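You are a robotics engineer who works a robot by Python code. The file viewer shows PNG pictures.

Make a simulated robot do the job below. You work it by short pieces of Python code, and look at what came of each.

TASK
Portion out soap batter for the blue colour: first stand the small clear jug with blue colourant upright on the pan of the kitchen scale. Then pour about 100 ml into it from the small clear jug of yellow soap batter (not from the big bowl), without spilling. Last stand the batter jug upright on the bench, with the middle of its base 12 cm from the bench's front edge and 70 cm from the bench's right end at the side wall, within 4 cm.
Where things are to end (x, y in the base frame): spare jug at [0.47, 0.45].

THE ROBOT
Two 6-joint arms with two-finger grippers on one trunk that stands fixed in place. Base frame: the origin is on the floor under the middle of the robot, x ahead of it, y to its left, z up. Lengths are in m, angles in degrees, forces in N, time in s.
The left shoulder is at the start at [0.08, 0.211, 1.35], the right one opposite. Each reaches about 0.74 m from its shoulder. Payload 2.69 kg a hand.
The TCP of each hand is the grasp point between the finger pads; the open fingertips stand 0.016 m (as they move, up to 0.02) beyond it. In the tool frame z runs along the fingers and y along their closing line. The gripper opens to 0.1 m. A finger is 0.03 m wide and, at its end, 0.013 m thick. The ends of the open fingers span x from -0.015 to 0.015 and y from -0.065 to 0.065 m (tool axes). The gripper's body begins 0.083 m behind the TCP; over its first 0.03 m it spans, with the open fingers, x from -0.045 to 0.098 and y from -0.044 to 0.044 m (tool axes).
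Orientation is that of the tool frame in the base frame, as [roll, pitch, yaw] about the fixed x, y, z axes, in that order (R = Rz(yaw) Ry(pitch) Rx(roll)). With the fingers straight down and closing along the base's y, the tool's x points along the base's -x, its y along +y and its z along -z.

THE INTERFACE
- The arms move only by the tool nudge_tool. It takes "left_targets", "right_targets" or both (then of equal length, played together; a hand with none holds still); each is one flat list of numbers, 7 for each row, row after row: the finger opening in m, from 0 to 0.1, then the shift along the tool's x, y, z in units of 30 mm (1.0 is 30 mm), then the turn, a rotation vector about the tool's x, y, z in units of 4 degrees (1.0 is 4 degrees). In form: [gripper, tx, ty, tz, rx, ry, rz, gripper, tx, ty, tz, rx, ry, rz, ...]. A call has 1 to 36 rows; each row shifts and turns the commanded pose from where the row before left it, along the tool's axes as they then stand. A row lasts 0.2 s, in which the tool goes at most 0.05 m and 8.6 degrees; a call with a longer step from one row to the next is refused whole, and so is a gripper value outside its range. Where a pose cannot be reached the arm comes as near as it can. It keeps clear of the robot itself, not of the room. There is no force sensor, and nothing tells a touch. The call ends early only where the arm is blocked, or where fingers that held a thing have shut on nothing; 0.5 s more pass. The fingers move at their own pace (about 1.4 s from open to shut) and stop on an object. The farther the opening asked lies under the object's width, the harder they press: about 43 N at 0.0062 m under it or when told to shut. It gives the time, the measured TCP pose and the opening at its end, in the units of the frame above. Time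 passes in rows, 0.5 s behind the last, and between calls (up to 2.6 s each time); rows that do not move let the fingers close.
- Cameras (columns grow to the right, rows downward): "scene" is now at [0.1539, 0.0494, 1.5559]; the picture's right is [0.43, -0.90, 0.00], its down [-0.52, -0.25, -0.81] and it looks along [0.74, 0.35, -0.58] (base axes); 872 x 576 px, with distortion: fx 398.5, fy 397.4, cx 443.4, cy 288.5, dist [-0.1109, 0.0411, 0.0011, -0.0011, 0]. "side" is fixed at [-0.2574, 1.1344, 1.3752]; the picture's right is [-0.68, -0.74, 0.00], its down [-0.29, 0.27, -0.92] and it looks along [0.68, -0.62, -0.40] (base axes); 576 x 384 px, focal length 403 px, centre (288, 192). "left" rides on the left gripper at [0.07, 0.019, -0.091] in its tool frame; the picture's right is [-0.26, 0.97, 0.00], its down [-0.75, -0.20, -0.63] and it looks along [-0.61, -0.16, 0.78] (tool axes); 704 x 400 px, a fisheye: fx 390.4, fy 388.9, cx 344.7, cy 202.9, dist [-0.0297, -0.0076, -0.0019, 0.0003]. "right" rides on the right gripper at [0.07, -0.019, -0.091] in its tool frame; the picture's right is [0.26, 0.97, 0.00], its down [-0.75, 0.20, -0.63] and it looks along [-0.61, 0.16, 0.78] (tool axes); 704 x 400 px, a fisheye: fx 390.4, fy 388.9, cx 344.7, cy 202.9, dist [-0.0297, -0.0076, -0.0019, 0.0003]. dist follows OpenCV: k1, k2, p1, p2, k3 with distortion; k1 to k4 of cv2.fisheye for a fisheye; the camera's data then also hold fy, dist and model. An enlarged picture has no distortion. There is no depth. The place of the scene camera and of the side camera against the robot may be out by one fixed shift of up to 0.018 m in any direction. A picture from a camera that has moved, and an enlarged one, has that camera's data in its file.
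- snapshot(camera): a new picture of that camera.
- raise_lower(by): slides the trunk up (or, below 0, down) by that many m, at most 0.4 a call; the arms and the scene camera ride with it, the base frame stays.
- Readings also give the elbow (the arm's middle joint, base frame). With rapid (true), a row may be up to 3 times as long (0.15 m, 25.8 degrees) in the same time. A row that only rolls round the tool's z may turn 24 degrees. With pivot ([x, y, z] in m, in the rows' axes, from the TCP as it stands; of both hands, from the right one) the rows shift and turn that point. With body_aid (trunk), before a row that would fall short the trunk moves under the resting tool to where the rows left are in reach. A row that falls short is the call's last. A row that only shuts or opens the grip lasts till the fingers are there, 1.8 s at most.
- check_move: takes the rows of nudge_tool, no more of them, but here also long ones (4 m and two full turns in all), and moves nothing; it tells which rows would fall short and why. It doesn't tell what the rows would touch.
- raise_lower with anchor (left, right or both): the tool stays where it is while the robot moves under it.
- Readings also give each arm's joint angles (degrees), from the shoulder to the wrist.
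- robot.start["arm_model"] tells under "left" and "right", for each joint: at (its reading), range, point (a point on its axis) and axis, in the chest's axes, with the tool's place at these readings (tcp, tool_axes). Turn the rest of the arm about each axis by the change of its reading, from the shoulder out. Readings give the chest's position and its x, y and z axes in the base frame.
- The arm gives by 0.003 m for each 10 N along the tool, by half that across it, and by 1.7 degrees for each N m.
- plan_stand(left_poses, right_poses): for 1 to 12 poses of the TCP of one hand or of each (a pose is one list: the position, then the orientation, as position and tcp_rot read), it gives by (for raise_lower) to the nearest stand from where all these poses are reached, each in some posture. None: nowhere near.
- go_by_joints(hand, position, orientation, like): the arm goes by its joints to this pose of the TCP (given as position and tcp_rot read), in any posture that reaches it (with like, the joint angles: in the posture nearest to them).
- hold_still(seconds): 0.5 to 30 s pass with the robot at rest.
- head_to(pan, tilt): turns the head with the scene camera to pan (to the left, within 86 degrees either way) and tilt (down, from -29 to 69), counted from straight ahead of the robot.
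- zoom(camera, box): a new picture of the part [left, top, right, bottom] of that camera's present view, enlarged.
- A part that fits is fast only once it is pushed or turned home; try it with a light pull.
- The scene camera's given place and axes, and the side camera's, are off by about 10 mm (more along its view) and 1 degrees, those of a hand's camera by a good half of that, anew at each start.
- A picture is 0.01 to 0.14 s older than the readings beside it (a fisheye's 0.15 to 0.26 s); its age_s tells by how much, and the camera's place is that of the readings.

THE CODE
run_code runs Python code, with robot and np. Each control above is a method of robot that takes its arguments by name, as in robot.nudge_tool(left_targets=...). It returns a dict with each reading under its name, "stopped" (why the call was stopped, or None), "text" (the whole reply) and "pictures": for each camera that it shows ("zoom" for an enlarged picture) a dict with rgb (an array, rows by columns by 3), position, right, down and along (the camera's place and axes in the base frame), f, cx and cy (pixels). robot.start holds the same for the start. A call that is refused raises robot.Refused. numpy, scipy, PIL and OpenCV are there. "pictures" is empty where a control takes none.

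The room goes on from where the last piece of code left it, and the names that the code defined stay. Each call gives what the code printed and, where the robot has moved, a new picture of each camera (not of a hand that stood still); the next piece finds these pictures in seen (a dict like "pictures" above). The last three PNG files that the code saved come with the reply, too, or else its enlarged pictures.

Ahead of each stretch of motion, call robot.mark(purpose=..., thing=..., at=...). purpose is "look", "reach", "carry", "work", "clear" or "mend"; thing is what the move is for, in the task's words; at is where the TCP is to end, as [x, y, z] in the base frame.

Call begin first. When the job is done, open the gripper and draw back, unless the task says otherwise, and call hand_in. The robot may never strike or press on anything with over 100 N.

Request:
begin()

```text
The code runs in /workdir/runs/start0.
clock: 0.0
left_position: [0.1992, 0.2537, 1.3241]
left_tcp_rot: [-180.0, -0.1, -180.0]
left_gripper_width: 0.1
left_joint angles: [31.4, 125.1, 0.0, 135.6, -43.3, 88.2, -135.4]
left_elbow: [0.0585, 0.4471, 1.5144]
right_position: [0.506, 0.0745, 1.3203]
right_tcp_rot: [-179.9, 0.1, 179.9]
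right_gripper_width: 0.0997
right_joint angles: [108.1, -2.4, 0.0, 16.1, -155.3, 115.2, -148.9]
right_elbow: [0.3367, -0.0785, 1.4498]
trunk travel left (down, up): [-0.905, 0.035]
chest position: [0.0004, 0.0003, 1.3478]
chest axes: [[1.0, 0.0004, -0.0001], [-0.0004, 1.0, -0.0002], [0.0001, 0.0002, 1.0]]
head pan, tilt: [25.3, 35.5]
at 0 s; pictures: scene, right, left, side
```

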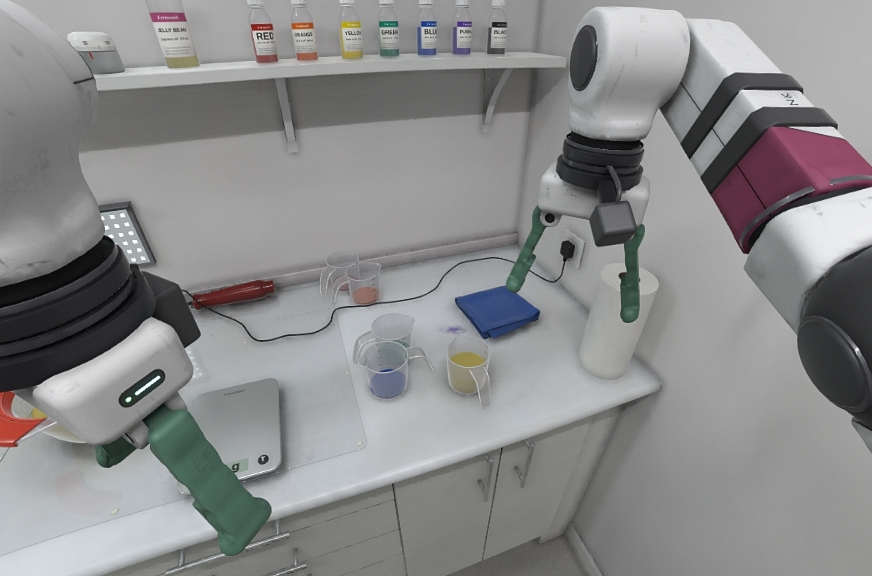

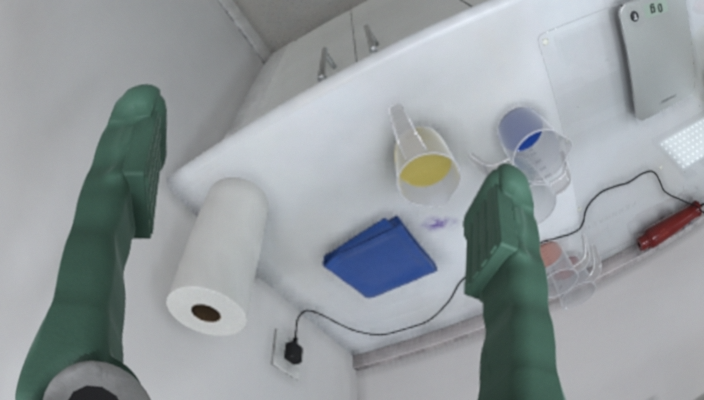

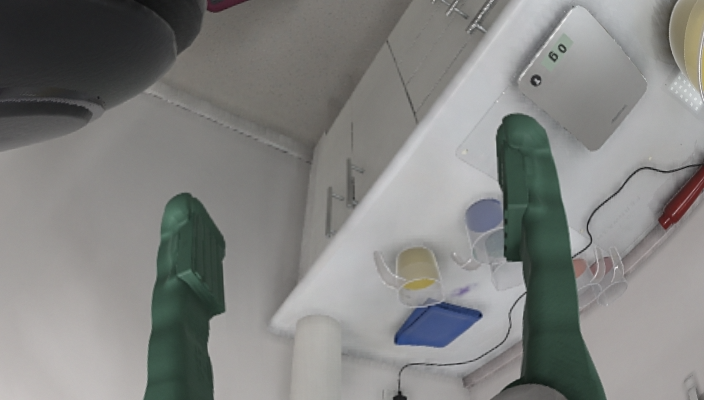

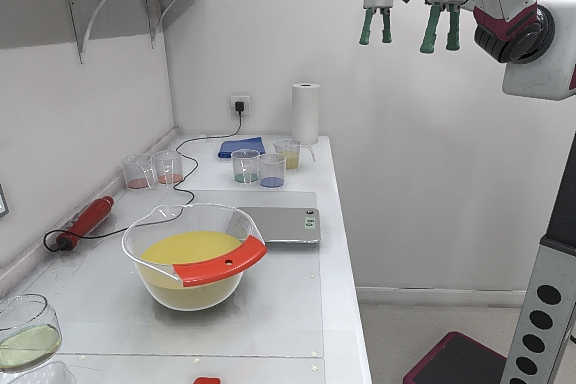

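```python
import json
s=robot.start
print(s.keys())
print(s['text'])
print(json.dumps(s['arm_model'],indent=0,default=str)[:5000])
for k,p in s['pictures'].items():
    print(k,{a:(b if a!='rgb' else b.shape) for a,b in p.items()})
z=robot.zoom(camera='scene',box=[320,290,520,422])
print(z.keys(), z['text'])
z2=robot.zoom(camera='side',box=[210,120,330,200])
```

```text
dict_keys(['stopped', 'text', 'clock', 'left_position', 'left_tcp_rot', 'left_gripper_width', 'left_joint angles', 'left_elbow', 'right_position', 'right_tcp_rot', 'right_gripper_width', 'right_joint angles', 'right_elbow', 'trunk travel left (down, up)', 'chest position', 'chest axes', 'head pan, tilt', 'pictures', 'arm_model'])
clock: 0.0
left_position: [0.1992, 0.2537, 1.3241]
left_tcp_rot: [-180.0, -0.1, -180.0]
left_gripper_width: 0.1
left_joint angles: [31.4, 125.1, 0.0, 135.6, -43.3, 88.2, -135.4]
left_elbow: [0.0585, 0.4471, 1.5144]
right_position: [0.506, 0.0745, 1.3203]
right_tcp_rot: [-179.9, 0.1, 179.9]
right_gripper_width: 0.0997
right_joint angles: [108.1, -2.4, 0.0, 16.1, -155.3, 115.2, -148.9]
right_elbow: [0.3367, -0.0785, 1.4498]
trunk travel left (down, up): [-0.905, 0.035]
chest position: [0.0004, 0.0003, 1.3478]
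chest axes: [[1.0, 0.0004, -0.0001], [-0.0004, 1.0, -0.0002], [0.0001, 0.0002, 1.0]]
head pan, tilt: [25.3, 35.5]
{
"left": {
"at": [
31.42,
125.08,
0.0,
135.6,
-43.26,
88.21,
-135.38
],
"range": [
[
-66.0,
170.0
],
[
-23.0,
147.0
],
[
0.0,
0.0
],
[
2.0,
144.0
],
[
-164.0,
164.0
],
[
-115.0,
115.0
],
[
-172.0,
172.0
]
],
"point": [
[
0.0698,
0.1478,
0.0001
],
[
0.0797,
0.2112,
0.0028
],
[
0.0659,
0.2829,
0.0487
],
[
0.0571,
0.4462,
0.1694
],
[
0.1244,
0.4063,
0.1871
],
[
0.1983,
0.2534,
0.1821
],
[
0.1983,
0.2534,
0.1271
]
],
"axis": [
[
0.0,
-0.9553,
-0.2957
],
[
0.8533,
-0.1541,
0.4981
],
[
0.0,
0.0,
0.0
],
[
0.4962,
0.5335,
-0.6849
],
[
-0.7115,
0.702,
0.0314
],
[
0.7023,
0.7118,
0.0001
],
[
0.0001,
-0.0002,
1.0
]
],
"slides": [
false,
false,
false,
false,
false,
false,
false
],
"tcp": [
0.1983,
0.2535,
-0.0229
],
"tool_axes": [
[
-1.0,
0.0,
0.0001
],
[
0.0,
1.0,
0.0002
],
[
-0.0001,
0.0002,
-1.0
]
]
},
"right": {
"at": [
108.09,
-2.35,
0.0,
16.1,
-155.31,
115.16,
-148.86
],
"range": [
[
-66.0,
170.0
],
[
-23.0,
147.0
],
[
0.0,
0.0
],
[
2.0,
144.0
],
[
-164.0,
164.0
],
[
-115.0,
115.0
],
[
-172.0,
172.0
]
],
"point": [
[
0.0698,
-0.1483,
0.0
],
[
0.0879,
-0.2051,
0.0238
],
[
0.1652,
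-0.1701,
0.0394
],
[
0.337,
-0.0806,
0.1008
],
[
0.4104,
-0.0497,
0.1103
],
[
0.5049,
0.0739,
0.1784
],
[
0.5049,
0.0739,
0.1234
]
],
"axis": [
[
0.0,
-0.9554,
0.2953
],
[
0.3107,
-0.2807,
-0.9081
],
[
0.0,
0.0,
0.0
],
[
0.3179,
-0.8697,
0.3776
],
[
0.7745,
0.4679,
0.4256
],
[
-0.5173,
0.8558,
0.0005
],
[
0.0002,
0.0007,
-1.0
]
],
"slides": [
false,
false,
false,
false,
false,
false,
false
],
"tcp": [
0.5049,
0.074,
-0.0266
],
"tool_axes": [
[
-1.0,
-0.0003,
-0.0002
],
[
-0.0003,
1.0,
0.0006
],
[
0.0002,
0.0007,
-1.0
]
]
}
}
scene {'position': array([0.1539, 0.0494, 1.5559]), 'right': array([ 4.278e-01, -9.039e-01,  1.000e-04]), 'down': array([-0.5244, -0.2483, -0.8144]), 'along': array([ 0.7362,  0.3484, -0.5803]), 'f': 398.5, 'cx': 443.4, 'cy': 288.5, 'fy': 397.4, 'dist': array([-0.1109,  0.0411,  0.0011, -0.0011,  0.    ]), 'model': 'radial', 'age_s': 0.095, 'rgb': (576, 872, 3)}
right {'position': array([0.435 , 0.0564, 1.4114]), 'right': array([-2.590e-01,  9.659e-01, -8.000e-04]), 'down': array([0.7494, 0.2016, 0.6307]), 'along': array([ 0.6093,  0.1628, -0.776 ]), 'f': 390.4, 'cx': 344.7, 'cy': 202.9, 'fy': 388.9, 'dist': array([-0.0297, -0.0076, -0.0019,  0.0003]), 'model': 'fisheye', 'age_s': 0.233, 'rgb': (400, 704, 3)}
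left {'position': array([0.13  , 0.2738, 1.4158]), 'right': array([2.581e-01, 9.661e-01, 5.000e-04]), 'down': array([ 0.7501, -0.2007,  0.6302]), 'along': array([ 0.609 , -0.1622, -0.7764]), 'f': 390.4, 'cx': 344.7, 'cy': 202.9, 'fy': 388.9, 'dist': array([-0.0297, -0.0076, -0.0019,  0.0003]), 'model': 'fisheye', 'age_s': 0.241, 'rgb': (400, 704, 3)}
side {'position': array([-0.2574,  1.1344,  1.3752]), 'right': array([-0.6769, -0.7361,  0.    ]), 'down': array([-0.2936,  0.27  , -0.917 ]), 'along': array([ 0.675 , -0.6207, -0.3989]), 'f': 403.0, 'cx': 288.0, 'cy': 192.0, 'age_s': 0.091, 'rgb': (384, 576, 3)}
dict_keys(['stopped', 'text', '4.27 times; it has an f, cx and cy of its own', 'pictures']) 4.27 times; it has an f, cx and cy of its own
at 0 s; pictures: 002_zoom.png, 003_zoom.png
```

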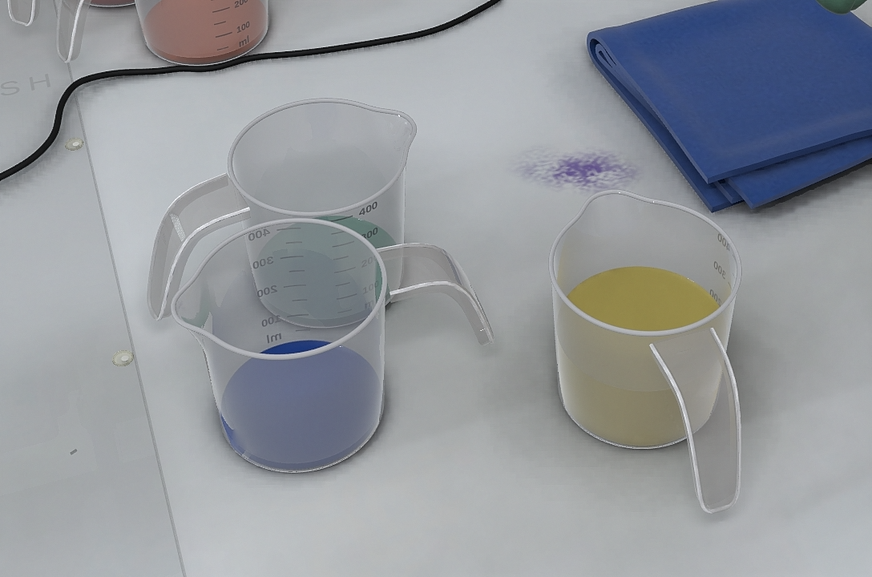

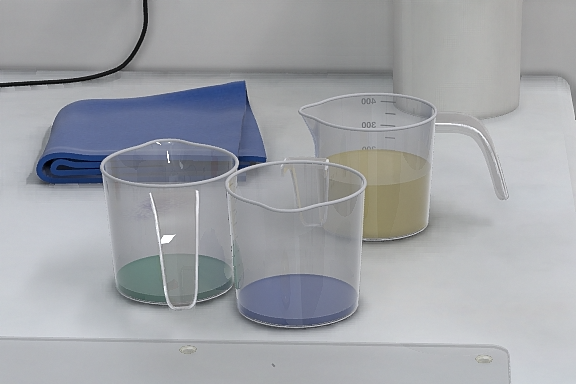

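```python
import cv2
from PIL import Image
from scipy.spatial.transform import Rotation as Rot
from scipy.optimize import least_squares
def meta(p): return {a:b for a,b in p.items() if a!='rgb'}
def ray(p,u,v):
    fx=p['f'];fy=p.get('fy',fx) or fx
    K=np.array([[fx,0,p['cx']],[0,fy,p['cy']],[0,0,1.]])
    pt=np.array([[[u,v]]],float)
    m=p.get('model')
    if m=='fisheye': x,y=cv2.fisheye.undistortPoints(pt,K,np.array(p['dist'],float))[0,0]
    elif m=='radial': x,y=cv2.undistortPointsIter(pt,K,np.array(p['dist'],float),None,None,(3,100,1e-9))[0,0]
    else: x,y=(u-p['cx'])/fx,(v-p['cy'])/fy
    d=x*np.array(p['right'])+y*np.array(p['down'])+np.array(p['along'])
    return np.array(p['position'],float),d/np.linalg.norm(d)
def proj(p,P):
    P=np.atleast_2d(np.array(P,float))
    R=np.array([p['right'],p['down'],p['along']])
    c=(P-p['position'])@R.T
    fx=p['f'];fy=p.get('fy',fx) or fx
    K=np.array([[fx,0,p['cx']],[0,fy,p['cy']],[0,0,1.]])
    m=p.get('model')
    if m=='fisheye': return cv2.fisheye.projectPoints(c.reshape(-1,1,3),np.zeros(3),np.zeros(3),K,np.array(p['dist'],float))[0].reshape(-1,2)
    if m=='radial': return cv2.projectPoints(c.reshape(-1,1,3),np.zeros(3),np.zeros(3),K,np.array(p['dist'],float))[0].reshape(-1,2)
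    return np.stack([fx*c[:,0]/c[:,2]+p['cx'],fy*c[:,1]/c[:,2]+p['cy']],1)
def onz(p,u,v,z):
    o,d=ray(p,u,v); return o+d*(z-o[2])/d[2]
def tri(*obs):
    A=np.zeros((3,3));b=np.zeros(3);rs=[]
    for p,u,v in obs:
        o,d=ray(p,u,v);M=np.eye(3)-np.outer(d,d);A+=M;b+=M@o;rs.append((o,M))
    X=np.linalg.solve(A,b)
    return X,[float(np.linalg.norm(M@(X-o))) for o,M in rs]
np.set_printoptions(precision=4,suppress=True,linewidth=150)
ZA=z['pictures']['zoom'];ZB=z2['pictures']['zoom']
print(meta(ZA));print(meta(ZB))
P0=robot.start['pictures']
def zoom(cam,box,name=None):
    p=robot.zoom(camera=cam,box=box)['pictures']['zoom']
    return p
ZC=zoom('scene',[150,350,390,510])
ZD=zoom('side',[220,180,340,260])
ZE=zoom('right',[360,80,600,240])
print('yellow spout',tri((ZA,607,192),(ZB,300,110)))
print('blue spout',tri((ZA,173,309),(ZB,288,211)))
print('green spout',tri((ZA,413,120),(ZB,163,141)))
print('yellow handle end',tri((ZA,720,511),(ZB,505,198)))
print('blue handle end',tri((ZA,489,343),(ZB,309,225)))
print('dot',tri((ZA,123,358),(ZB,188,350)))
```

```text
{'position': array([0.1539, 0.0494, 1.5559]), 'right': array([ 0.4278, -0.9039,  0.0001]), 'down': array([-0.5244, -0.2483, -0.8144]), 'along': array([ 0.7362,  0.3484, -0.5803]), 'f': 1701.8, 'cx': 538.5, 'cy': -6.5, 'age_s': 0.095}
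{'position': array([-0.2574,  1.1344,  1.3752]), 'right': array([-0.6769, -0.7361,  0.    ]), 'down': array([-0.2936,  0.27  , -0.917 ]), 'along': array([ 0.675 , -0.6207, -0.3989]), 'f': 1934.5, 'cx': 374.4, 'cy': 345.6, 'age_s': 0.091}
yellow spout (array([0.7387, 0.2886, 0.9863]), [0.0006345455936819862, 0.0006345455936821693])
blue spout (array([0.5788, 0.4349, 0.9886]), [0.0004603232170867385, 0.00046032321708673076])
green spout (array([0.7461, 0.4023, 0.9863]), [0.00045046770789127524, 0.000450467707891096])
yellow handle end (array([0.6337, 0.186 , 0.9224]), [0.0031407937542096017, 0.003140793754209855])
blue handle end (array([0.6816, 0.3268, 0.9225]), [0.004760487090553845, 0.004760487090553811])
dot (array([0.6024, 0.4944, 0.9071]), [0.0018379717990507597, 0.0018379717990507146])
at 0 s; pictures: 004_zoom.png, 005_zoom.png, 006_zoom.png
```

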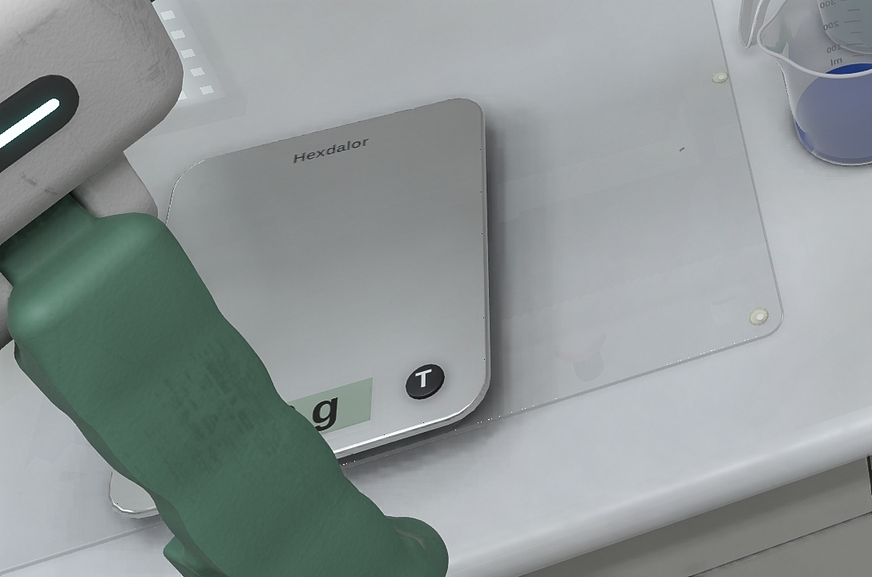

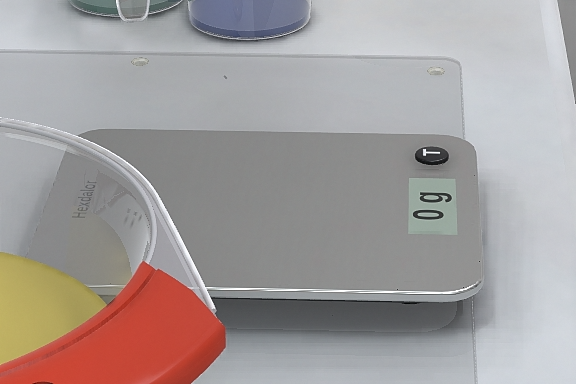

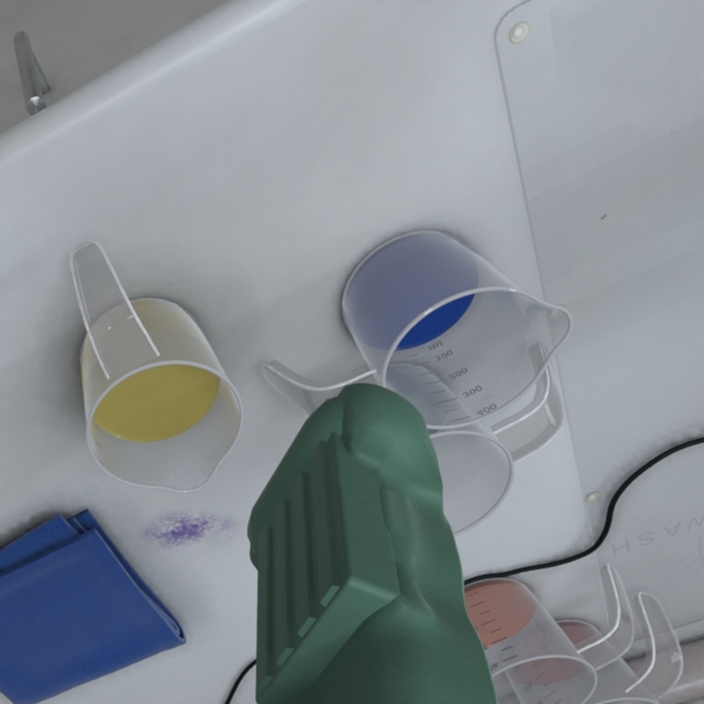

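```python
ZF=zoom('left',[440,0,680,180])
ZG=zoom('left',[350,170,550,350])
ZH=zoom('right',[520,0,704,140])
for Z in (ZE,ZF,ZG,ZH): print(meta(Z),Z['rgb'].shape)
```

```text
{'position': array([0.435 , 0.0564, 1.4114]), 'right': array([-0.259 ,  0.9659, -0.0008]), 'down': array([0.7494, 0.2016, 0.6307]), 'along': array([ 0.6093,  0.1628, -0.776 ]), 'f': 898.9, 'cx': -35.5, 'cy': 479.2, 'age_s': 0.233} (704, 704, 3)
{'position': array([0.13  , 0.2738, 1.4158]), 'right': array([0.2581, 0.9661, 0.0005]), 'down': array([ 0.7501, -0.2007,  0.6302]), 'along': array([ 0.609 , -0.1622, -0.7764]), 'f': 565.4, 'cx': -141.4, 'cy': 625.5, 'age_s': 0.241} (704, 704, 3)
{'position': array([0.13  , 0.2738, 1.4158]), 'right': array([0.2581, 0.9661, 0.0005]), 'down': array([ 0.7501, -0.2007,  0.6302]), 'along': array([ 0.609 , -0.1622, -0.7764]), 'f': 1148.5, 'cx': -15.5, 'cy': 147.6, 'age_s': 0.241} (704, 704, 3)
{'position': array([0.435 , 0.0564, 1.4114]), 'right': array([-0.259 ,  0.9659, -0.0008]), 'down': array([0.7494, 0.2016, 0.6307]), 'along': array([ 0.6093,  0.1628, -0.776 ]), 'f': 547.4, 'cx': -268.6, 'cy': 676.0, 'age_s': 0.233} (704, 704, 3)
at 0 s; pictures: 007_zoom.png, 008_zoom.png, 009_zoom.png
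```

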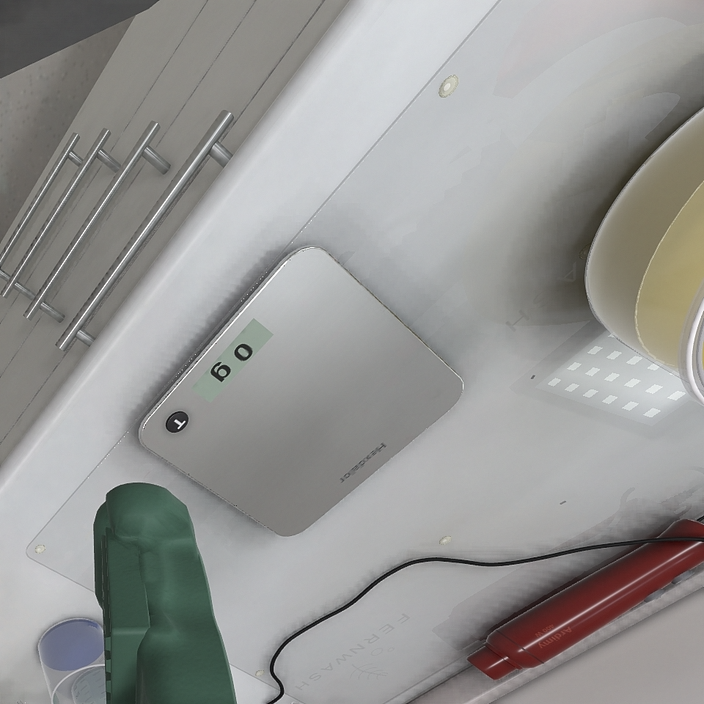

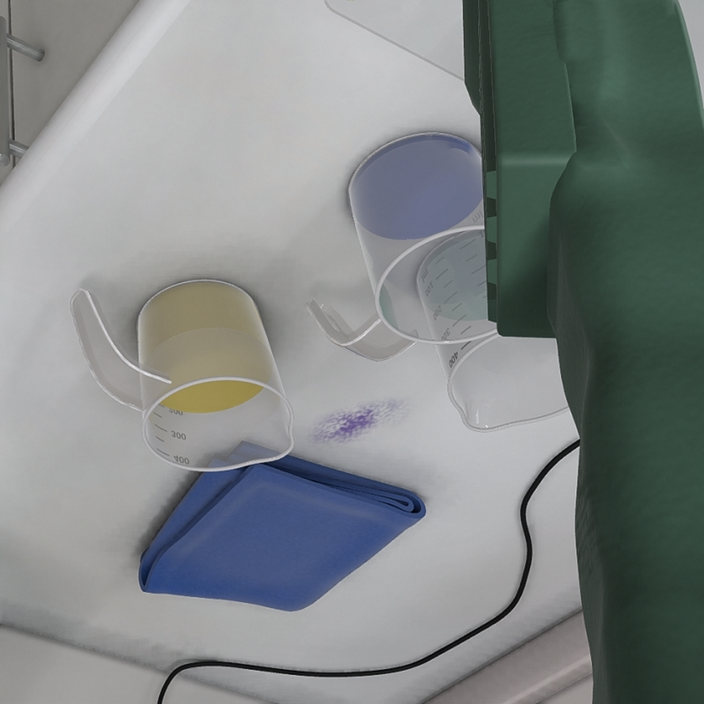

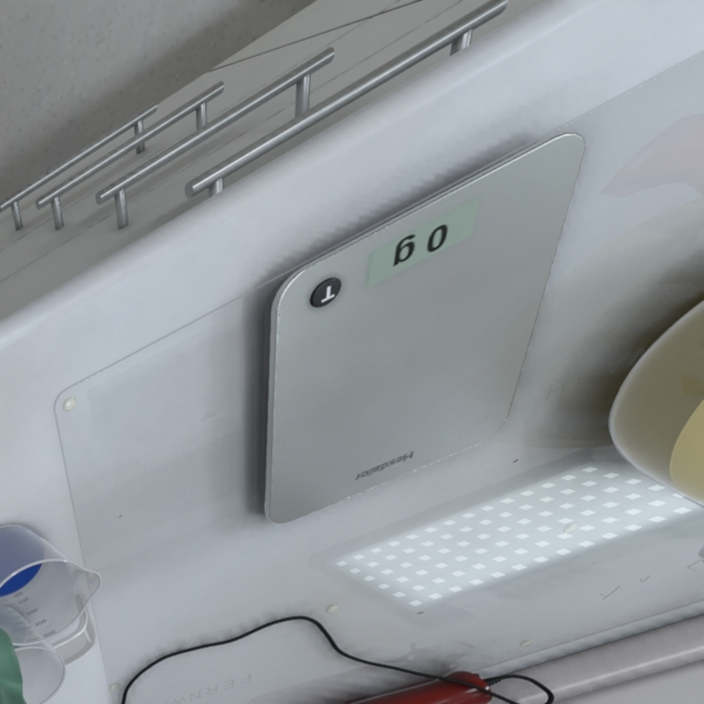

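```python
Zs={'A':(ZA,'scene'),'B':(ZB,'side'),'C':(ZC,'scene'),'D':(ZD,'side'),'E':(ZE,'right'),'F':(ZF,'left'),'G':(ZG,'left'),'H':(ZH,'right')}
obs={
'dotA':[('C',759,316),('D',436,70),('B',484,358),('E',519,32),('F',40,549),('H',70,404)],
'dotB':[('A',123,358),('C',720,77),('B',188,350),('D',140,61)],
'dotC':[('A',73,144),('E',593,497),('F',260,675),('H',115,687)],
'speck':[('A',73,452),('C',682,149),('B',273,365),('D',225,77),('E',604,217),('H',120,516)],
'T':[('C',425,379),('D',432,153),('F',177,422),('H',326,293)],
'dispR':[('C',372,378),('D',409,178),('F',212,401),('H',366,286)],
'dispF':[('C',370,420),('D',457,179),('F',193,391),('H',371,252)],
'dispR2':[('D',409,234),('F',273,334),('H',472,235)],
'dispF2':[('D',457,235),('F',254,318),('H',478,199)],
'stain':[('A',578,168),('E',188,528),('G',358,420)],
'speck2':[('F',533,377),('H',516,461)],
'speck3':[('F',563,503),('H',420,612)],
'dotD':[('F',446,540),('H',333,608)],
'yspout':[('A',607,192),('B',300,110),('E',192,490),('G',290,450)],
'bspout':[('A',173,309),('B',288,211),('E',571,318),('H',100,580)],
'yhand':[('A',720,511),('B',505,198),('E',84,243),('G',80,291)],
}
for k,o in obs.items():
    X,r=tri(*[(Zs[a][0],u,v) for a,u,v in o]); print(k,X,np.round(np.array(r)*1000,1))
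cams=['scene','side','left','right']
def adj(p,d):
    q=dict(p);R=np.array([p['right'],p['down'],p['along']]).T
    U,_,Vt=np.linalg.svd(R);R=U@Vt
    q['position']=np.array(p['position'])+R@d[:3]
    R2=R@Rot.from_rotvec(d[3:]).as_matrix()
    q['right'],q['down'],q['along']=R2.T
    return q
names=list(obs)
flat=['dotA','dotB','dotC','speck','speck2','speck3','dotD']
sig={'scene':(0.012,np.radians(0.8)),'side':(0.012,np.radians(0.8)),'left':(0.004,np.radians(0.45)),'right':(0.004,np.radians(0.45))}
def res(x):
    D={c:x[6*i:6*i+6] for i,c in enumerate(cams)}
    X=x[24:-1].reshape(-1,3);r=[]
    for c in cams: r+=list(D[c][:3]/sig[c][0])+list(D[c][3:]/sig[c][1])
    for k,P in zip(names,X):
        w=4 if k in('stain','yspout','bspout','yhand') else 1.0
        for a,u,v in obs[k]:
            p,c=Zs[a]; r+=list((proj(adj(p,D[c]),P)[0]-[u,v])/w)
        if k in flat: r.append((P[2]-x[-1])/0.001)
        if k=='stain': r.append((P[2]-x[-1]+0.003)/0.002)
    return np.array(r)
x0=np.concatenate([np.zeros(24),np.concatenate([tri(*[(Zs[a][0],u,v) for a,u,v in obs[k]])[0] for k in names]),[0.9]])
S=least_squares(res,x0,x_scale=0.01)
DC={c:S.x[6*i:6*i+6] for i,c in enumerate(cams)}
for c in cams: print(c,DC[c][:3],np.degrees(DC[c][3:]))
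PT=dict(zip(names,S.x[24:-1].reshape(-1,3)))
for k in PT: print(k,PT[k])
print(S.x[-1],S.cost,np.sqrt(np.diag(np.linalg.inv(S.jac.T@S.jac)))[24:30])
```

```text
dotA [0.4734 0.3695 0.9052] [4.5 3.8 3.8 6.9 9.  6.2]
dotB [0.6024 0.4943 0.9073] [1.9 2.  1.7 2.2]
dotC [0.7359 0.6297 0.8966] [2.5 4.  8.7 3.3]
speck [0.5435 0.4752 0.9089] [3.5 3.2 4.1 4.1 3.8 4.6]
T [0.3593 0.4885 0.931 ] [4.7 4.7 5.7 7.7]
dispR [0.3487 0.515  0.9294] [4.7 5.2 6.5 8.6]
dispF [0.3331 0.498  0.9302] [5.7 3.7 8.5 8. ]
dispR2 [0.3092 0.5555 0.9299] [3.8 4.5 8. ]
dispF2 [0.2937 0.5392 0.9296] [3.5 4.6 7.7]
stain [0.8562 0.3563 0.885 ] [2.1 6.2 8.3]
speck2 [0.4091 0.7871 0.9076] [5.5 5.5]
speck3 [0.5545 0.8733 0.9047] [5.7 5.7]
dotD [0.5766 0.783  0.8998] [5.6 5.6]
yspout [0.7416 0.2914 0.9853] [ 2.9  3.9  7.2 12.2]
bspout [0.5803 0.4324 0.9858] [3.5 2.4 3.  2.3]
yhand [0.635 0.188 0.922] [ 4.7  2.6  8.  11.8]
scene [-0.0014  0.0043  0.0104] [ 0.5165  0.3652 -0.1673]
side [ 0.0071 -0.0004 -0.0063] [ 0.3517 -0.0122 -0.1031]
left [-0.0064  0.0006 -0.0024] [-0.1356 -0.6879  0.2873]
right [0.0046 0.0026 0.004 ] [-0.0741  0.0448  0.1154]
dotA [0.4737 0.3631 0.9142]
dotB [0.6051 0.4858 0.9138]
dotC [0.7265 0.6097 0.9153]
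speck [0.5449 0.4688 0.9175]
T [0.3626 0.48   0.9371]
dispR [0.3524 0.5063 0.9351]
dispF [0.3364 0.4894 0.9356]
dispR2 [0.3113 0.5475 0.9345]
dispF2 [0.2959 0.5312 0.9342]
stain [0.8334 0.3409 0.9121]
speck2 [0.412  0.7731 0.9154]
speck3 [0.5539 0.8529 0.9155]
dotD [0.5734 0.7607 0.9143]
yspout [0.7364 0.2845 0.9952]
bspout [0.5798 0.4265 0.9958]
yhand [0.63   0.1831 0.9339]
0.9151460626951506 28.75829750035479 [0.0041 0.0039 0.0061 0.0051 0.0047 0.0061]
at 0 s; pictures: none, as the robot has not moved
```

```python
ZI=zoom('side',[350,0,470,80])
ZJ=zoom('scene',[480,200,680,332])
ZK=zoom('scene',[80,400,320,560])
def T(pos,rpy):
    M=np.eye(4);M[:3,:3]=Rot.from_euler('xyz',rpy,degrees=True).as_matrix();M[:3,3]=pos;return M
for h in('left','right'):
    M=T(s[h+'_position'],s[h+'_tcp_rot'])
    for y in(-.0575,.0575):
        P=(M@[0,y,.016,1])[:3]
        print(h,y,'I',proj(adj(ZI,DC['side']),P),'J',proj(adj(ZJ,DC['scene']),P),'K',proj(adj(ZK,DC['scene']),P), 'raw',proj(ZI,P),proj(ZJ,P),proj(ZK,P))
```

```text
left -0.0575 I [[486.6371 254.5772]] J [[-1021.4872  1449.1282]] K [[591.3534 461.8558]] raw [[507.0707 234.4437]] [[-971.2663 1410.5505]] [[630.5906 431.7153]]
left 0.0575 I [[360.4214 267.6901]] J [[-1558.75    1100.3041]] K [[171.5934 189.3218]] raw [[381.3834 247.4671]] [[-1488.0129  1082.1897]] [[226.8599 175.1691]]
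right -0.0575 I [[167.7968 219.3586]] J [[615.1948 507.1796]] K [[1870.0825 -274.0826]] raw [[180.6667 200.8664]] [[601.4464 505.525 ]] [[1859.341  -275.3753]]
right 0.0575 I [[ 56.3226 227.0813]] J [[138.4095 385.2794]] K [[1497.5732 -369.3224]] raw [[ 69.1784 208.6005]] [[136.7757 386.2396]] [[1496.2967 -368.5723]]
at 0 s; pictures: 010_zoom.png, 011_zoom.png, 012_zoom.png
```

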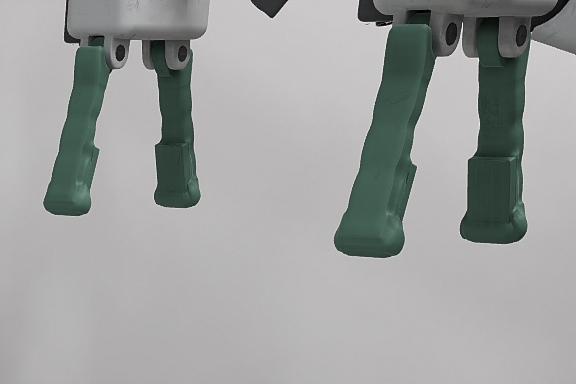

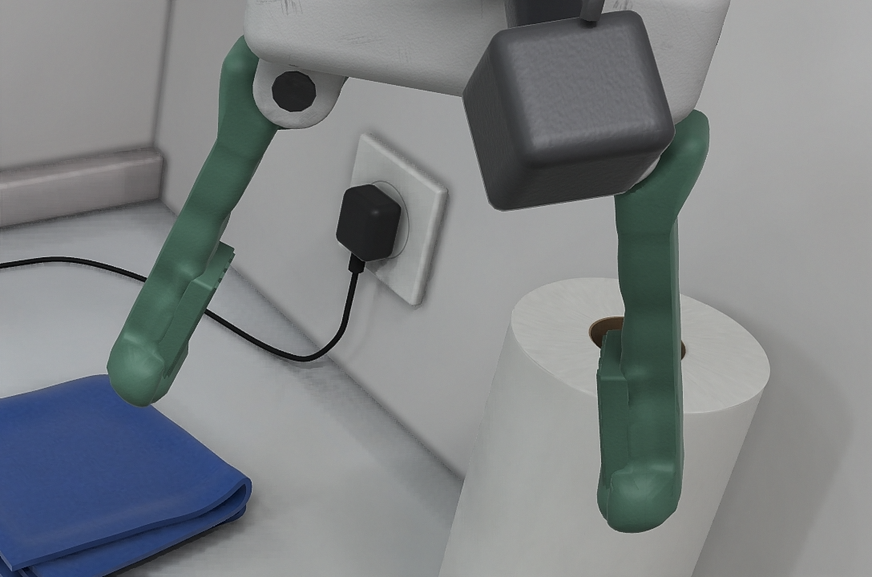

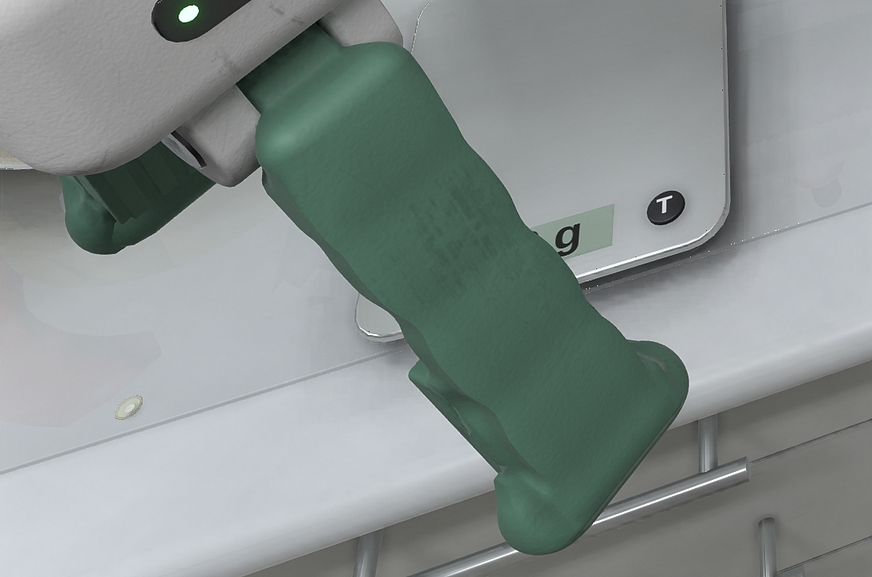

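```python
TL0=T(s['left_position'],s['left_tcp_rot']);TR0=T(s['right_position'],s['right_tcp_rot'])
fo=[(ZI,'side',TL0,-1,493,231,2.5),(ZI,'side',TL0,1,369,242,2.5),(ZI,'side',TR0,-1,177,197,2.5),(ZI,'side',TR0,1,67,204,2.5),
    (ZJ,'scene',TR0,-1,638,490,7),(ZJ,'scene',TR0,1,146,366,7),(ZK,'scene',TL0,-1,592,448,8)]
Zs['K']=(ZK,'scene');obs['dotE']=[('K',129,407),('F',448,86)];flat.append('dotE');names=list(obs)
def res2(x):
    r=list(res(x[:-2]));D={c:x[6*i:6*i+6] for i,c in enumerate(cams)}
    fy,fz=x[-2:]
    r+=[(fy-0.058)/0.002,(fz-0.009)/0.0015]
    for p,c,M,sg,u,v,w in fo:
        r+=list((proj(adj(p,D[c]),(M@[0,sg*fy,fz,1])[:3])[0]-[u,v])/w)
    return np.array(r)
x0=np.concatenate([np.zeros(24),np.concatenate([tri(*[(Zs[a][0],u,v) for a,u,v in obs[k]])[0] for k in names]),[0.9,0.058,0.009]])
S=least_squares(res2,x0,x_scale=0.01,loss='soft_l1',f_scale=2)
DC={c:S.x[6*i:6*i+6] for i,c in enumerate(cams)}
for c in cams: print(c,DC[c][:3],np.degrees(DC[c][3:]))
PT=dict(zip(names,S.x[24:-3].reshape(-1,3)))
for k in PT: print(k,PT[k])
print(S.x[-3:],S.cost,np.sqrt(np.diag(np.linalg.inv(S.jac.T@S.jac)))[24:30]);print(res2(S.x)[-16:])
A,B,C,D,E,F,G,H=[adj(Zs[k][0],DC[Zs[k][1]]) for k in 'ABCDEFGH']
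def circfit(pts,x0):
    def r(x):
        return [ (np.linalg.norm(onz(p,u,v,x[2])[:2]-x[:2])-x[3]) for p,u,v in pts]
    q=least_squares(r,x0);return q.x,np.round(q.fun*1000,1)
print('yellow rim',circfit([(A,551,258),(A,585,316),(A,660,335),(A,720,310),(A,741,268),(A,706,219),(B,437,111),(B,375,94),(B,370,130),(E,88,425),(E,160,361),(E,242,420),(E,135,484),(G,143,428),(G,220,378),(G,200,470)],[.7,.25,.99,.04]))
print('blue rim',circfit([(A,387,282),(A,300,219),(A,280,358),(A,350,338),(A,215,250),(B,227,184),(B,365,183),(B,295,161),(E,490,289),(E,385,375),(E,450,427),(G,378,297),(G,440,342),(G,470,228)],[.62,.4,.99,.04]))
print('green rim',circfit([(A,229,165),(A,320,99),(A,300,214),(A,380,190),(A,260,117),(B,101,165),(B,238,163),(B,170,187),(E,513,470),(G,448,385)],[.7,.45,.99,.04]))
print('yellow base',circfit([(A,630,448),(A,575,421),(A,680,441),(B,380,240),(B,420,232),(E,145,298),(G,195,280),(G,145,305),(G,245,295)],[.7,.25,.91,.036]))
print('blue base',circfit([(A,295,473),(A,235,447),(A,365,440),(B,297,327),(B,245,316),(B,350,314),(E,425,230),(E,355,272),(G,430,132),(G,360,165)],[.62,.4,.91,.036]))
```

```text
scene [-0.0035  0.0025  0.0106] [ 0.3699  0.3583 -0.3077]
side [ 0.0058  0.001  -0.0167] [ 0.019  -0.2518 -0.1238]
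left [-0.0032 -0.0008 -0.0008] [ 0.0132 -0.618   0.2111]
right [0.0059 0.0045 0.0065] [ 0.0058 -0.0096  0.0283]
dotA [0.4763 0.3682 0.906 ]
dotB [0.6091 0.4924 0.9054]
dotC [0.7319 0.618  0.9066]
speck [0.5482 0.4751 0.9094]
T [0.3636 0.4859 0.93  ]
dispR [0.3533 0.5124 0.9281]
dispF [0.3369 0.4953 0.9285]
dispR2 [0.3118 0.5537 0.9278]
dispF2 [0.2962 0.5372 0.9275]
stain [0.8406 0.3462 0.9035]
speck2 [0.4135 0.7828 0.9072]
speck3 [0.5571 0.8638 0.907 ]
dotD [0.5769 0.7705 0.9059]
yspout [0.7433 0.2893 0.9869]
bspout [0.5837 0.4326 0.9885]
yhand [0.6359 0.1864 0.9246]
dotE [0.1909 0.6493 0.9067]
[0.9067 0.0577 0.0088] 28.752829718913965 [0.0023 0.0026 0.0033 0.0031 0.0031 0.0036]
[-0.1295 -0.161   0.6838 -0.4725 -0.3579  0.0587  0.0899  0.3531 -0.5964  0.5069 -0.5259 -0.1893  0.4681 -0.0861 -0.0895 -0.011 ]
yellow rim (array([0.7042, 0.2527, 0.9877, 0.0443]), array([-0.5, -0.7,  0.3, -0.6,  0.7,  0.1,  1.3, -0.4,  0.3, -1. ,  0.4,  0.6, -0. , -0.2, -0.7,  0.4]))
blue rim (array([0.6205, 0.3948, 0.988 , 0.0439]), array([ 1.1,  0.8,  0.5,  1. ,  0. , -0.7,  0.2, -0.3, -0.5, -1.6,  0.8, -0.4, -0.5, -0.4]))
green rim (array([0.7055, 0.4314, 0.9873, 0.0444]), array([-0.7,  0.9, -0.8, -1.8, -0.1, -0.9,  1.1,  0.9,  0.3,  1.1]))
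yellow base (array([0.7024, 0.2516, 0.9046, 0.0369]), array([-0.3,  0.2,  0. , -0.3,  0.8, -0.5,  0.1,  0. ,  0. ]))
blue base (array([0.6199, 0.3948, 0.905 , 0.0382]), array([ 0.5, -1.1, -0.4, -0.3,  0.5, -0.5,  0.2, -0.5,  0.6,  0.9]))
at 0 s; pictures: none, as the robot has not moved
```

```python
SC=adj(P0['scene'],DC['scene']);SD=adj(P0['side'],DC['side']);LF=adj(P0['left'],DC['left']);RT=adj(P0['right'],DC['right'])
def ortho(p,z,x0=0.0,x1=1.1,y0=-0.2,y1=1.1,res=0.00125):
    xs=np.arange(x1,x0,-res);ys=np.arange(y1,y0,-res)
    Y,X=np.meshgrid(ys,xs)
    P=np.stack([X.ravel(),Y.ravel(),np.full(X.size,z)],1)
    uv=proj(p,P).astype(np.float32)
    uv[((P-p['position'])@p['along'])<0.05]=-1
    uv=uv.reshape(*X.shape,2)
    im=cv2.remap(np.ascontiguousarray(p['rgb']),uv[...,0],uv[...,1],cv2.INTER_LINEAR)
    for g in np.arange(-0.2,1.11,0.1):
        r=int((x1-g)/res);c=int((y1-g)/res)
        cv2.line(im,(0,r),(im.shape[1],r),(255,0,0),1);cv2.putText(im,'x%.1f'%g,(2,r-2),0,0.4,(255,255,0))
        cv2.line(im,(c,0),(c,im.shape[0]),(255,0,0),1);cv2.putText(im,'y%.1f'%g,(c+2,12),0,0.4,(255,255,0))
    return im
Image.fromarray(ortho(SC,0.904)).save('o1.png')
Z1=zoom('side',[262,130,326,173]);Image.fromarray(Z1['rgb']).save('z1.png')
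Z2=zoom('scene',[410,325,540,411]);Image.fromarray(Z2['rgb']).save('z2.png')
```

```text
at 0 s; pictures: o1.png, z1.png, z2.png
```

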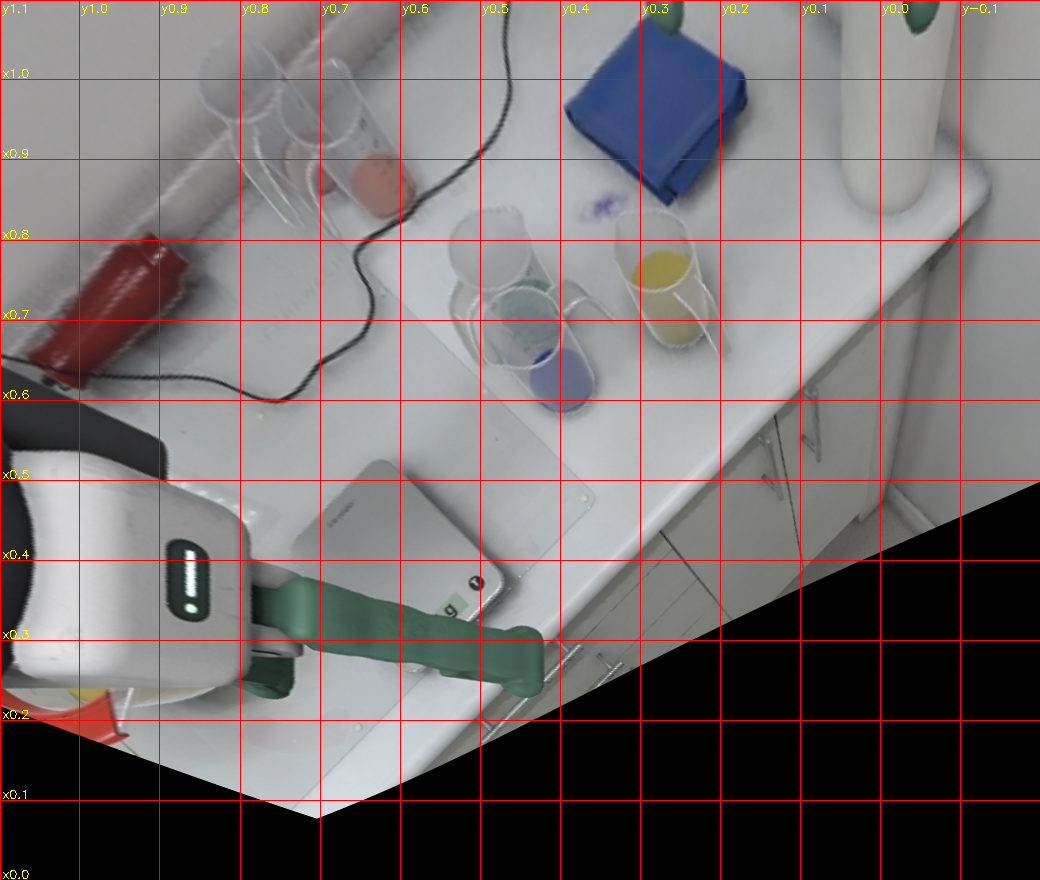

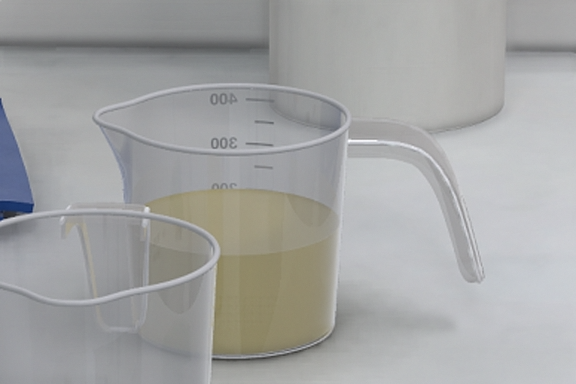

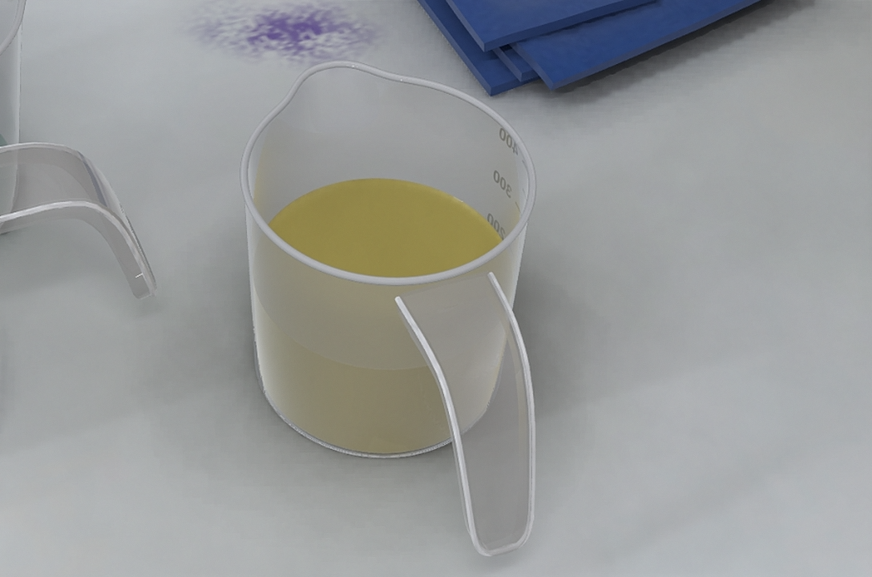

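```python
Z1a=adj(Z1,DC['side']);Z2a=adj(Z2,DC['scene']);J=adj(ZJ,DC['scene']);I_=adj(ZI,DC['side'])
def onplane(p,u,v,P0_,n):
    o,d=ray(p,u,v);return o+d*((np.array(P0_)-o)@n)/(d@n)
YC=np.array([0.7035,0.2522,0.904])
for nm,o in {'rootL':[(Z2a,399,299),(E,158,354),(G,171,380),(Z1a,348,141)],'rootR':[(Z2a,491,276),(E,108,377)],'end':[(Z2a,503,551),(E,84,243),(G,80,291),(Z1a,477,281)],'spout':[(Z2a,335,65),(Z1a,96,119),(E,192,488),(G,290,450)]}.items():
    X,r=tri(*o);print(nm,X,np.round(np.array(r)*1e3,1),np.degrees(np.arctan2(*(X-YC)[1::-1])),np.linalg.norm((X-YC)[:2]))
a=np.radians(43.5);ey=np.array([np.cos(a),np.sin(a),0]);ny=np.array([-np.sin(a),np.cos(a),0])
def loc(P):return np.array([(P-YC)@ey,(P-YC)@ny,P[2]-YC[2]])
print('handle near edge')
for (u,v,w) in [(348,141,.014),(385,143,.0135),(412,150,.013),(435,170,.012),(452,205,.011),(468,245,.009),(480,278,.008),(348,157,.014),(390,158,.0135),(420,172,.012),(440,210,.011),(465,278,.008)]:
    print((u,v),loc(onplane(Z1a,u,v,YC+ny*w,ny)))
print('far edge',[loc(onplane(Z1a,u,v,YC-ny*w,ny)) for u,v,w in[(355,118,.014),(395,121,.0135),(425,132,.013)]])
print('level',circfit([(Z2a,385,178),(Z2a,300,197),(Z2a,470,208),(Z2a,380,369),(Z2a,300,345),(Z1a,240,189),(Z1a,240,255),(Z1a,340,219),(E,140,441),(E,205,414),(G,200,413)],[.7,.25,.95,.04]))
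print('scale')
def uw(P):return np.array([(P[0]+P[1])/2**.5,(P[1]-P[0])/2**.5])
for p,pts in((F,[(345,268),(440,357),(440,412),(320,520),(250,520),(165,462),(160,400),(270,280)]),(H,[(575,180),(520,385),(470,448),(310,512),(270,490),(274,330),(330,252),(530,150)]),(D,[(150,129),(430,135),(478,180),(481,270),(400,291),(230,289)]),(C,[(483,140),(486,360),(430,102),(230,152)])):
    print([uw(onz(p,u,v,0.928)) for u,v in pts])
print('front edge',[uw(onz(SD,u,v,0.9)) for u,v in[(329,140),(372,383)]],[uw(onz(LF,u,v,0.89)) for u,v in[(508,0),(300,278)]])
print('bowl',circfit([(SD,122,243),(SD,190,204),(SD,240,210),(SD,150,267),(SD,262,238),(F,680,360),(F,700,305)],[.3,.9,1.03,.11]))
print('pads')
Ti=np.linalg.inv(TR0)
for u,v in[(232,250),(207,290),(180,350),(602,380),(600,480),(294,91),(222,243),(165,345),(625,380),(625,465)]:
    P=onplane(J,u,v,(TR0@[0.011,0,0,1])[:3],TR0[:3,0]);print((u,v),(Ti@[*P,1])[:3])
```

```text
rootL [0.6617 0.2322 0.9837] [0.8 0.4 0.9 0.3] -154.45349538197215 0.046278798007946494
rootR [0.6829 0.2111 0.9837] [0.4 0.4] -116.64187872094523 0.04596085858935178
end [0.6361 0.1867 0.9243] [1.3 0.7 1.2 0.2] -135.8228082479592 0.09392649338264991
spout [0.7433 0.289  0.9861] [2.2 1.6 0.4 3.2] 42.73819113399288 0.054178114290533576
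handle near edge
(348, 141) [-0.0443  0.014   0.0798]
(385, 143) [-0.0582  0.0135  0.0792]
(412, 150) [-0.0684  0.013   0.0766]
(435, 170) [-0.0772  0.012   0.0686]
(452, 205) [-0.0839  0.011   0.0546]
(468, 245) [-0.0903  0.009   0.0382]
(480, 278) [-0.0953  0.008   0.0247]
(348, 157) [-0.0444  0.014   0.0736]
(390, 158) [-0.0602  0.0135  0.0734]
(420, 172) [-0.0715  0.012   0.0677]
(440, 210) [-0.0794  0.011   0.0525]
(465, 278) [-0.0895  0.008   0.0246]
far edge [array([-0.0457, -0.014 ,  0.0805]), array([-0.0611, -0.0135,  0.0798]), array([-0.0726, -0.013 ,  0.0758])]
level (array([0.7044, 0.2527, 0.9466, 0.0409]), array([ 0.4, -0.1, -0.2, -0.6, -0.3, -0.6, -0.2,  1.2, -0. ,  0.3, -0. ]))
scale
[array([0.6179, 0.2249]), array([0.7417, 0.2255]), array([0.7872, 0.2016]), array([0.7952, 0.0886]), array([0.737 , 0.0555]), array([0.6204, 0.056 ]), array([0.5741, 0.092 ]), array([0.577, 0.193])]
[array([0.6094, 0.2225]), array([0.7502, 0.2258]), array([0.7924, 0.203 ]), array([0.792 , 0.0902]), array([0.75  , 0.0579]), array([0.6094, 0.0561]), array([0.5745, 0.0879]), array([0.576 , 0.1929])]
[array([0.7532, 0.06  ]), array([0.6018, 0.0603]), array([0.5773, 0.1122]), array([0.5782, 0.2048]), array([0.616, 0.226]), array([0.6942, 0.2278])]
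[array([0.7532, 0.0582]), array([0.6032, 0.0585]), array([0.7952, 0.0884]), array([0.7931, 0.1984])]
front edge [array([ 0.5169, -0.6689]), array([0.5131, 0.5741])] [array([0.5072, 0.156 ]), array([ 0.5086, -0.4963])]
bowl (array([0.2973, 0.8445, 1.0341, 0.1182]), array([ 0.4,  2.4, -4.8, -2. ,  4. ,  2.5, -2.5]))
pads
(232, 250) [ 0.011   0.0398 -0.0356]
(207, 290) [ 0.011   0.0441 -0.0236]
(180, 350) [ 0.011   0.0483 -0.0054]
(602, 380) [ 0.011  -0.0433 -0.0243]
(600, 480) [ 0.011  -0.0493  0.0013]
(294, 91) [ 0.011   0.0322 -0.0769]
(222, 243) [ 0.011   0.0423 -0.0368]
(165, 345) [ 0.011   0.0521 -0.0057]
(625, 380) [ 0.011  -0.0476 -0.0256]
(625, 465) [ 0.011  -0.0532 -0.0043]
at 0 s; pictures: none, as the robot has not moved
```

```python
AM=s['arm_model']
def fk(h,q,cz=0.0,allp=False):
    m=AM[h];R=np.eye(3);t=np.zeros(3);pts=[]
    for i in range(7):
        ax=np.array(m['axis'][i]);p=np.array(m['point'][i])
        pts.append(R@p+t+[0,0,cz])
        if i==2: continue
        ax=ax/np.linalg.norm(ax)
        Ri=cv2.Rodrigues(ax*np.radians(q[i]-m['at'][i]))[0]
        t=t+R@(p-Ri@p);R=R@Ri
    M=np.eye(4);M[:3,:3]=R@np.array(m['tool_axes']).T;M[:3,3]=R@np.array(m['tcp'])+t+[0,0,cz]
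    return (M,np.array(pts)) if allp else M
IDX=[0,1,3,4,5,6]
def ik(h,M,cz,q0):
    rg=np.array(AM[h]['range'])[IDX]
    def r(x):
        q=np.zeros(7);q[IDX]=x;N=fk(h,q,cz)
        return np.concatenate([(N[:3,3]-M[:3,3]),0.2*cv2.Rodrigues(N[:3,:3]@M[:3,:3].T)[0].ravel()])*1000
    o=least_squares(r,np.clip(np.array(q0,float)[IDX],rg[:,0]+.01,rg[:,1]-.01),bounds=(rg[:,0],rg[:,1]),max_nfev=40,ftol=1e-4)
    q=np.zeros(7);q[IDX]=o.x;return q,np.linalg.norm(o.fun)
def ikall(h,M,cz,n=14,seed=0):
    rg=np.array(AM[h]['range']);rs=np.random.RandomState(seed);out=[]
    for i in range(n):
        q,e=ik(h,M,cz,rs.uniform(rg[:,0],rg[:,1]))
        if e<0.5 and not any(np.abs(q-o).max()<2 for o in out): out.append(q)
    return out
def pose(P,az,pitch,roll=0):
    a=np.radians(az);p=np.radians(pitch)
    zt=np.array([np.cos(a)*np.cos(p),np.sin(a)*np.cos(p),-np.sin(p)]);xt=np.array([np.cos(a)*np.sin(p),np.sin(a)*np.sin(p),np.cos(p)])
    M=np.eye(4);M[:3,:3]=np.array([xt,np.cross(zt,xt),zt]).T@Rot.from_euler('z',roll,degrees=True).as_matrix();M[:3,3]=P;return M
def rpy(M):return list(Rot.from_matrix(M[:3,:3]).as_euler('xyz',degrees=True))
import time;t0=time.time()
BC=np.array([0.6203,0.3948,0.904])
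YH=YC+ey*-0.084+[0,0,0.048]
for cz in(1.35,1.25,1.15):
    print('cz',cz)
    for nm,M in [('blue az0 p25',pose(BC+[0,0,.045],0,25)),('blue az0 p45',pose(BC+[0,0,.045],0,45)),('blue az10 p35',pose(BC+[0,0,.045],10,35)),('scale az45 p25',pose([.39,.59,.973],45,25)),('scale az20 p25',pose([.39,.59,.973],20,25)),('yellow',pose(YH,43.5,20)),('final43',pose([.47-.06,.45-.058,.955],43.5,20)),('final20',pose([.47-.079,.45-.029,.955],20,20))]:
        print(nm,[np.round(q).astype(int).tolist() for q in ikall('left',M,cz)])
print(time.time()-t0)
```

```text
cz 1.35
blue az0 p25 [[27, 22, 0, 30, -49, 15, -113], [24, 22, 0, 55, 41, -16, 159]]
blue az0 p45 [[33, 32, 0, 31, -119, 31, -41]]
blue az10 p35 [[27, 30, 0, 41, -134, 19, -19], [26, 18, 0, 54, 6, -27, -165]]
scale az45 p25 [[-11, 36, 0, 76, -39, -30, -88]]
scale az20 p25 []
yellow []
final43 [[-13, 15, 0, 109, 137, 51, 64], [-11, 4, 0, 85, -74, -38, -89]]
final20 [[-21, 25, 0, 85, -87, -11, -62], [-22, 36, 0, 106, 156, 25, 65]]
cz 1.25
blue az0 p25 [[21, 38, 0, 60, -116, 24, -31]]
blue az0 p45 [[31, 41, 0, 58, -132, 51, -15]]
blue az10 p35 [[25, 39, 0, 69, -148, 43, 6], [24, 23, 0, 80, 9, -50, -163]]
scale az45 p25 [[-17, 49, 0, 101, -17, -49, -101]]
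scale az20 p25 [[-27, 73, 0, 80, -97, -3, -3]]
yellow [[40, -7, 0, 65, 117, 66, 65], [44, -11, 0, 33, -79, -60, -83]]
final43 [[-11, 26, 0, 129, 152, 72, 54], [-10, 0, 0, 111, -52, -51, -124]]
final20 [[-24, 23, 0, 118, -22, -33, -132]]
cz 1.15
blue az0 p25 [[24, 49, 0, 77, -128, 39, -5], [23, 34, 0, 95, 25, -52, -168]]
blue az0 p45 [[36, 49, 0, 69, -131, 66, -6], [35, 36, 0, 89, 31, -78, -171]]
blue az10 p35 [[30, 48, 0, 81, -145, 59, 13], [29, 30, 0, 93, 14, -69, -160]]
scale az45 p25 [[-27, 108, 0, 112, -163, 53, 112], [-28, 78, 0, 116, -3, -58, -82], [-57, 114, 0, 112, -11, -53, -31]]
scale az20 p25 []
yellow [[43, -6, 0, 83, 125, 78, 47], [45, -13, 0, 56, -69, -69, -108]]
final43 [[0, 2, 0, 130, -41, -74, -146]]
final20 [[-23, 40, 0, 137, -12, -55, -127]]
5.544398546218872
at 0 s; pictures: none, as the robot has not moved
```

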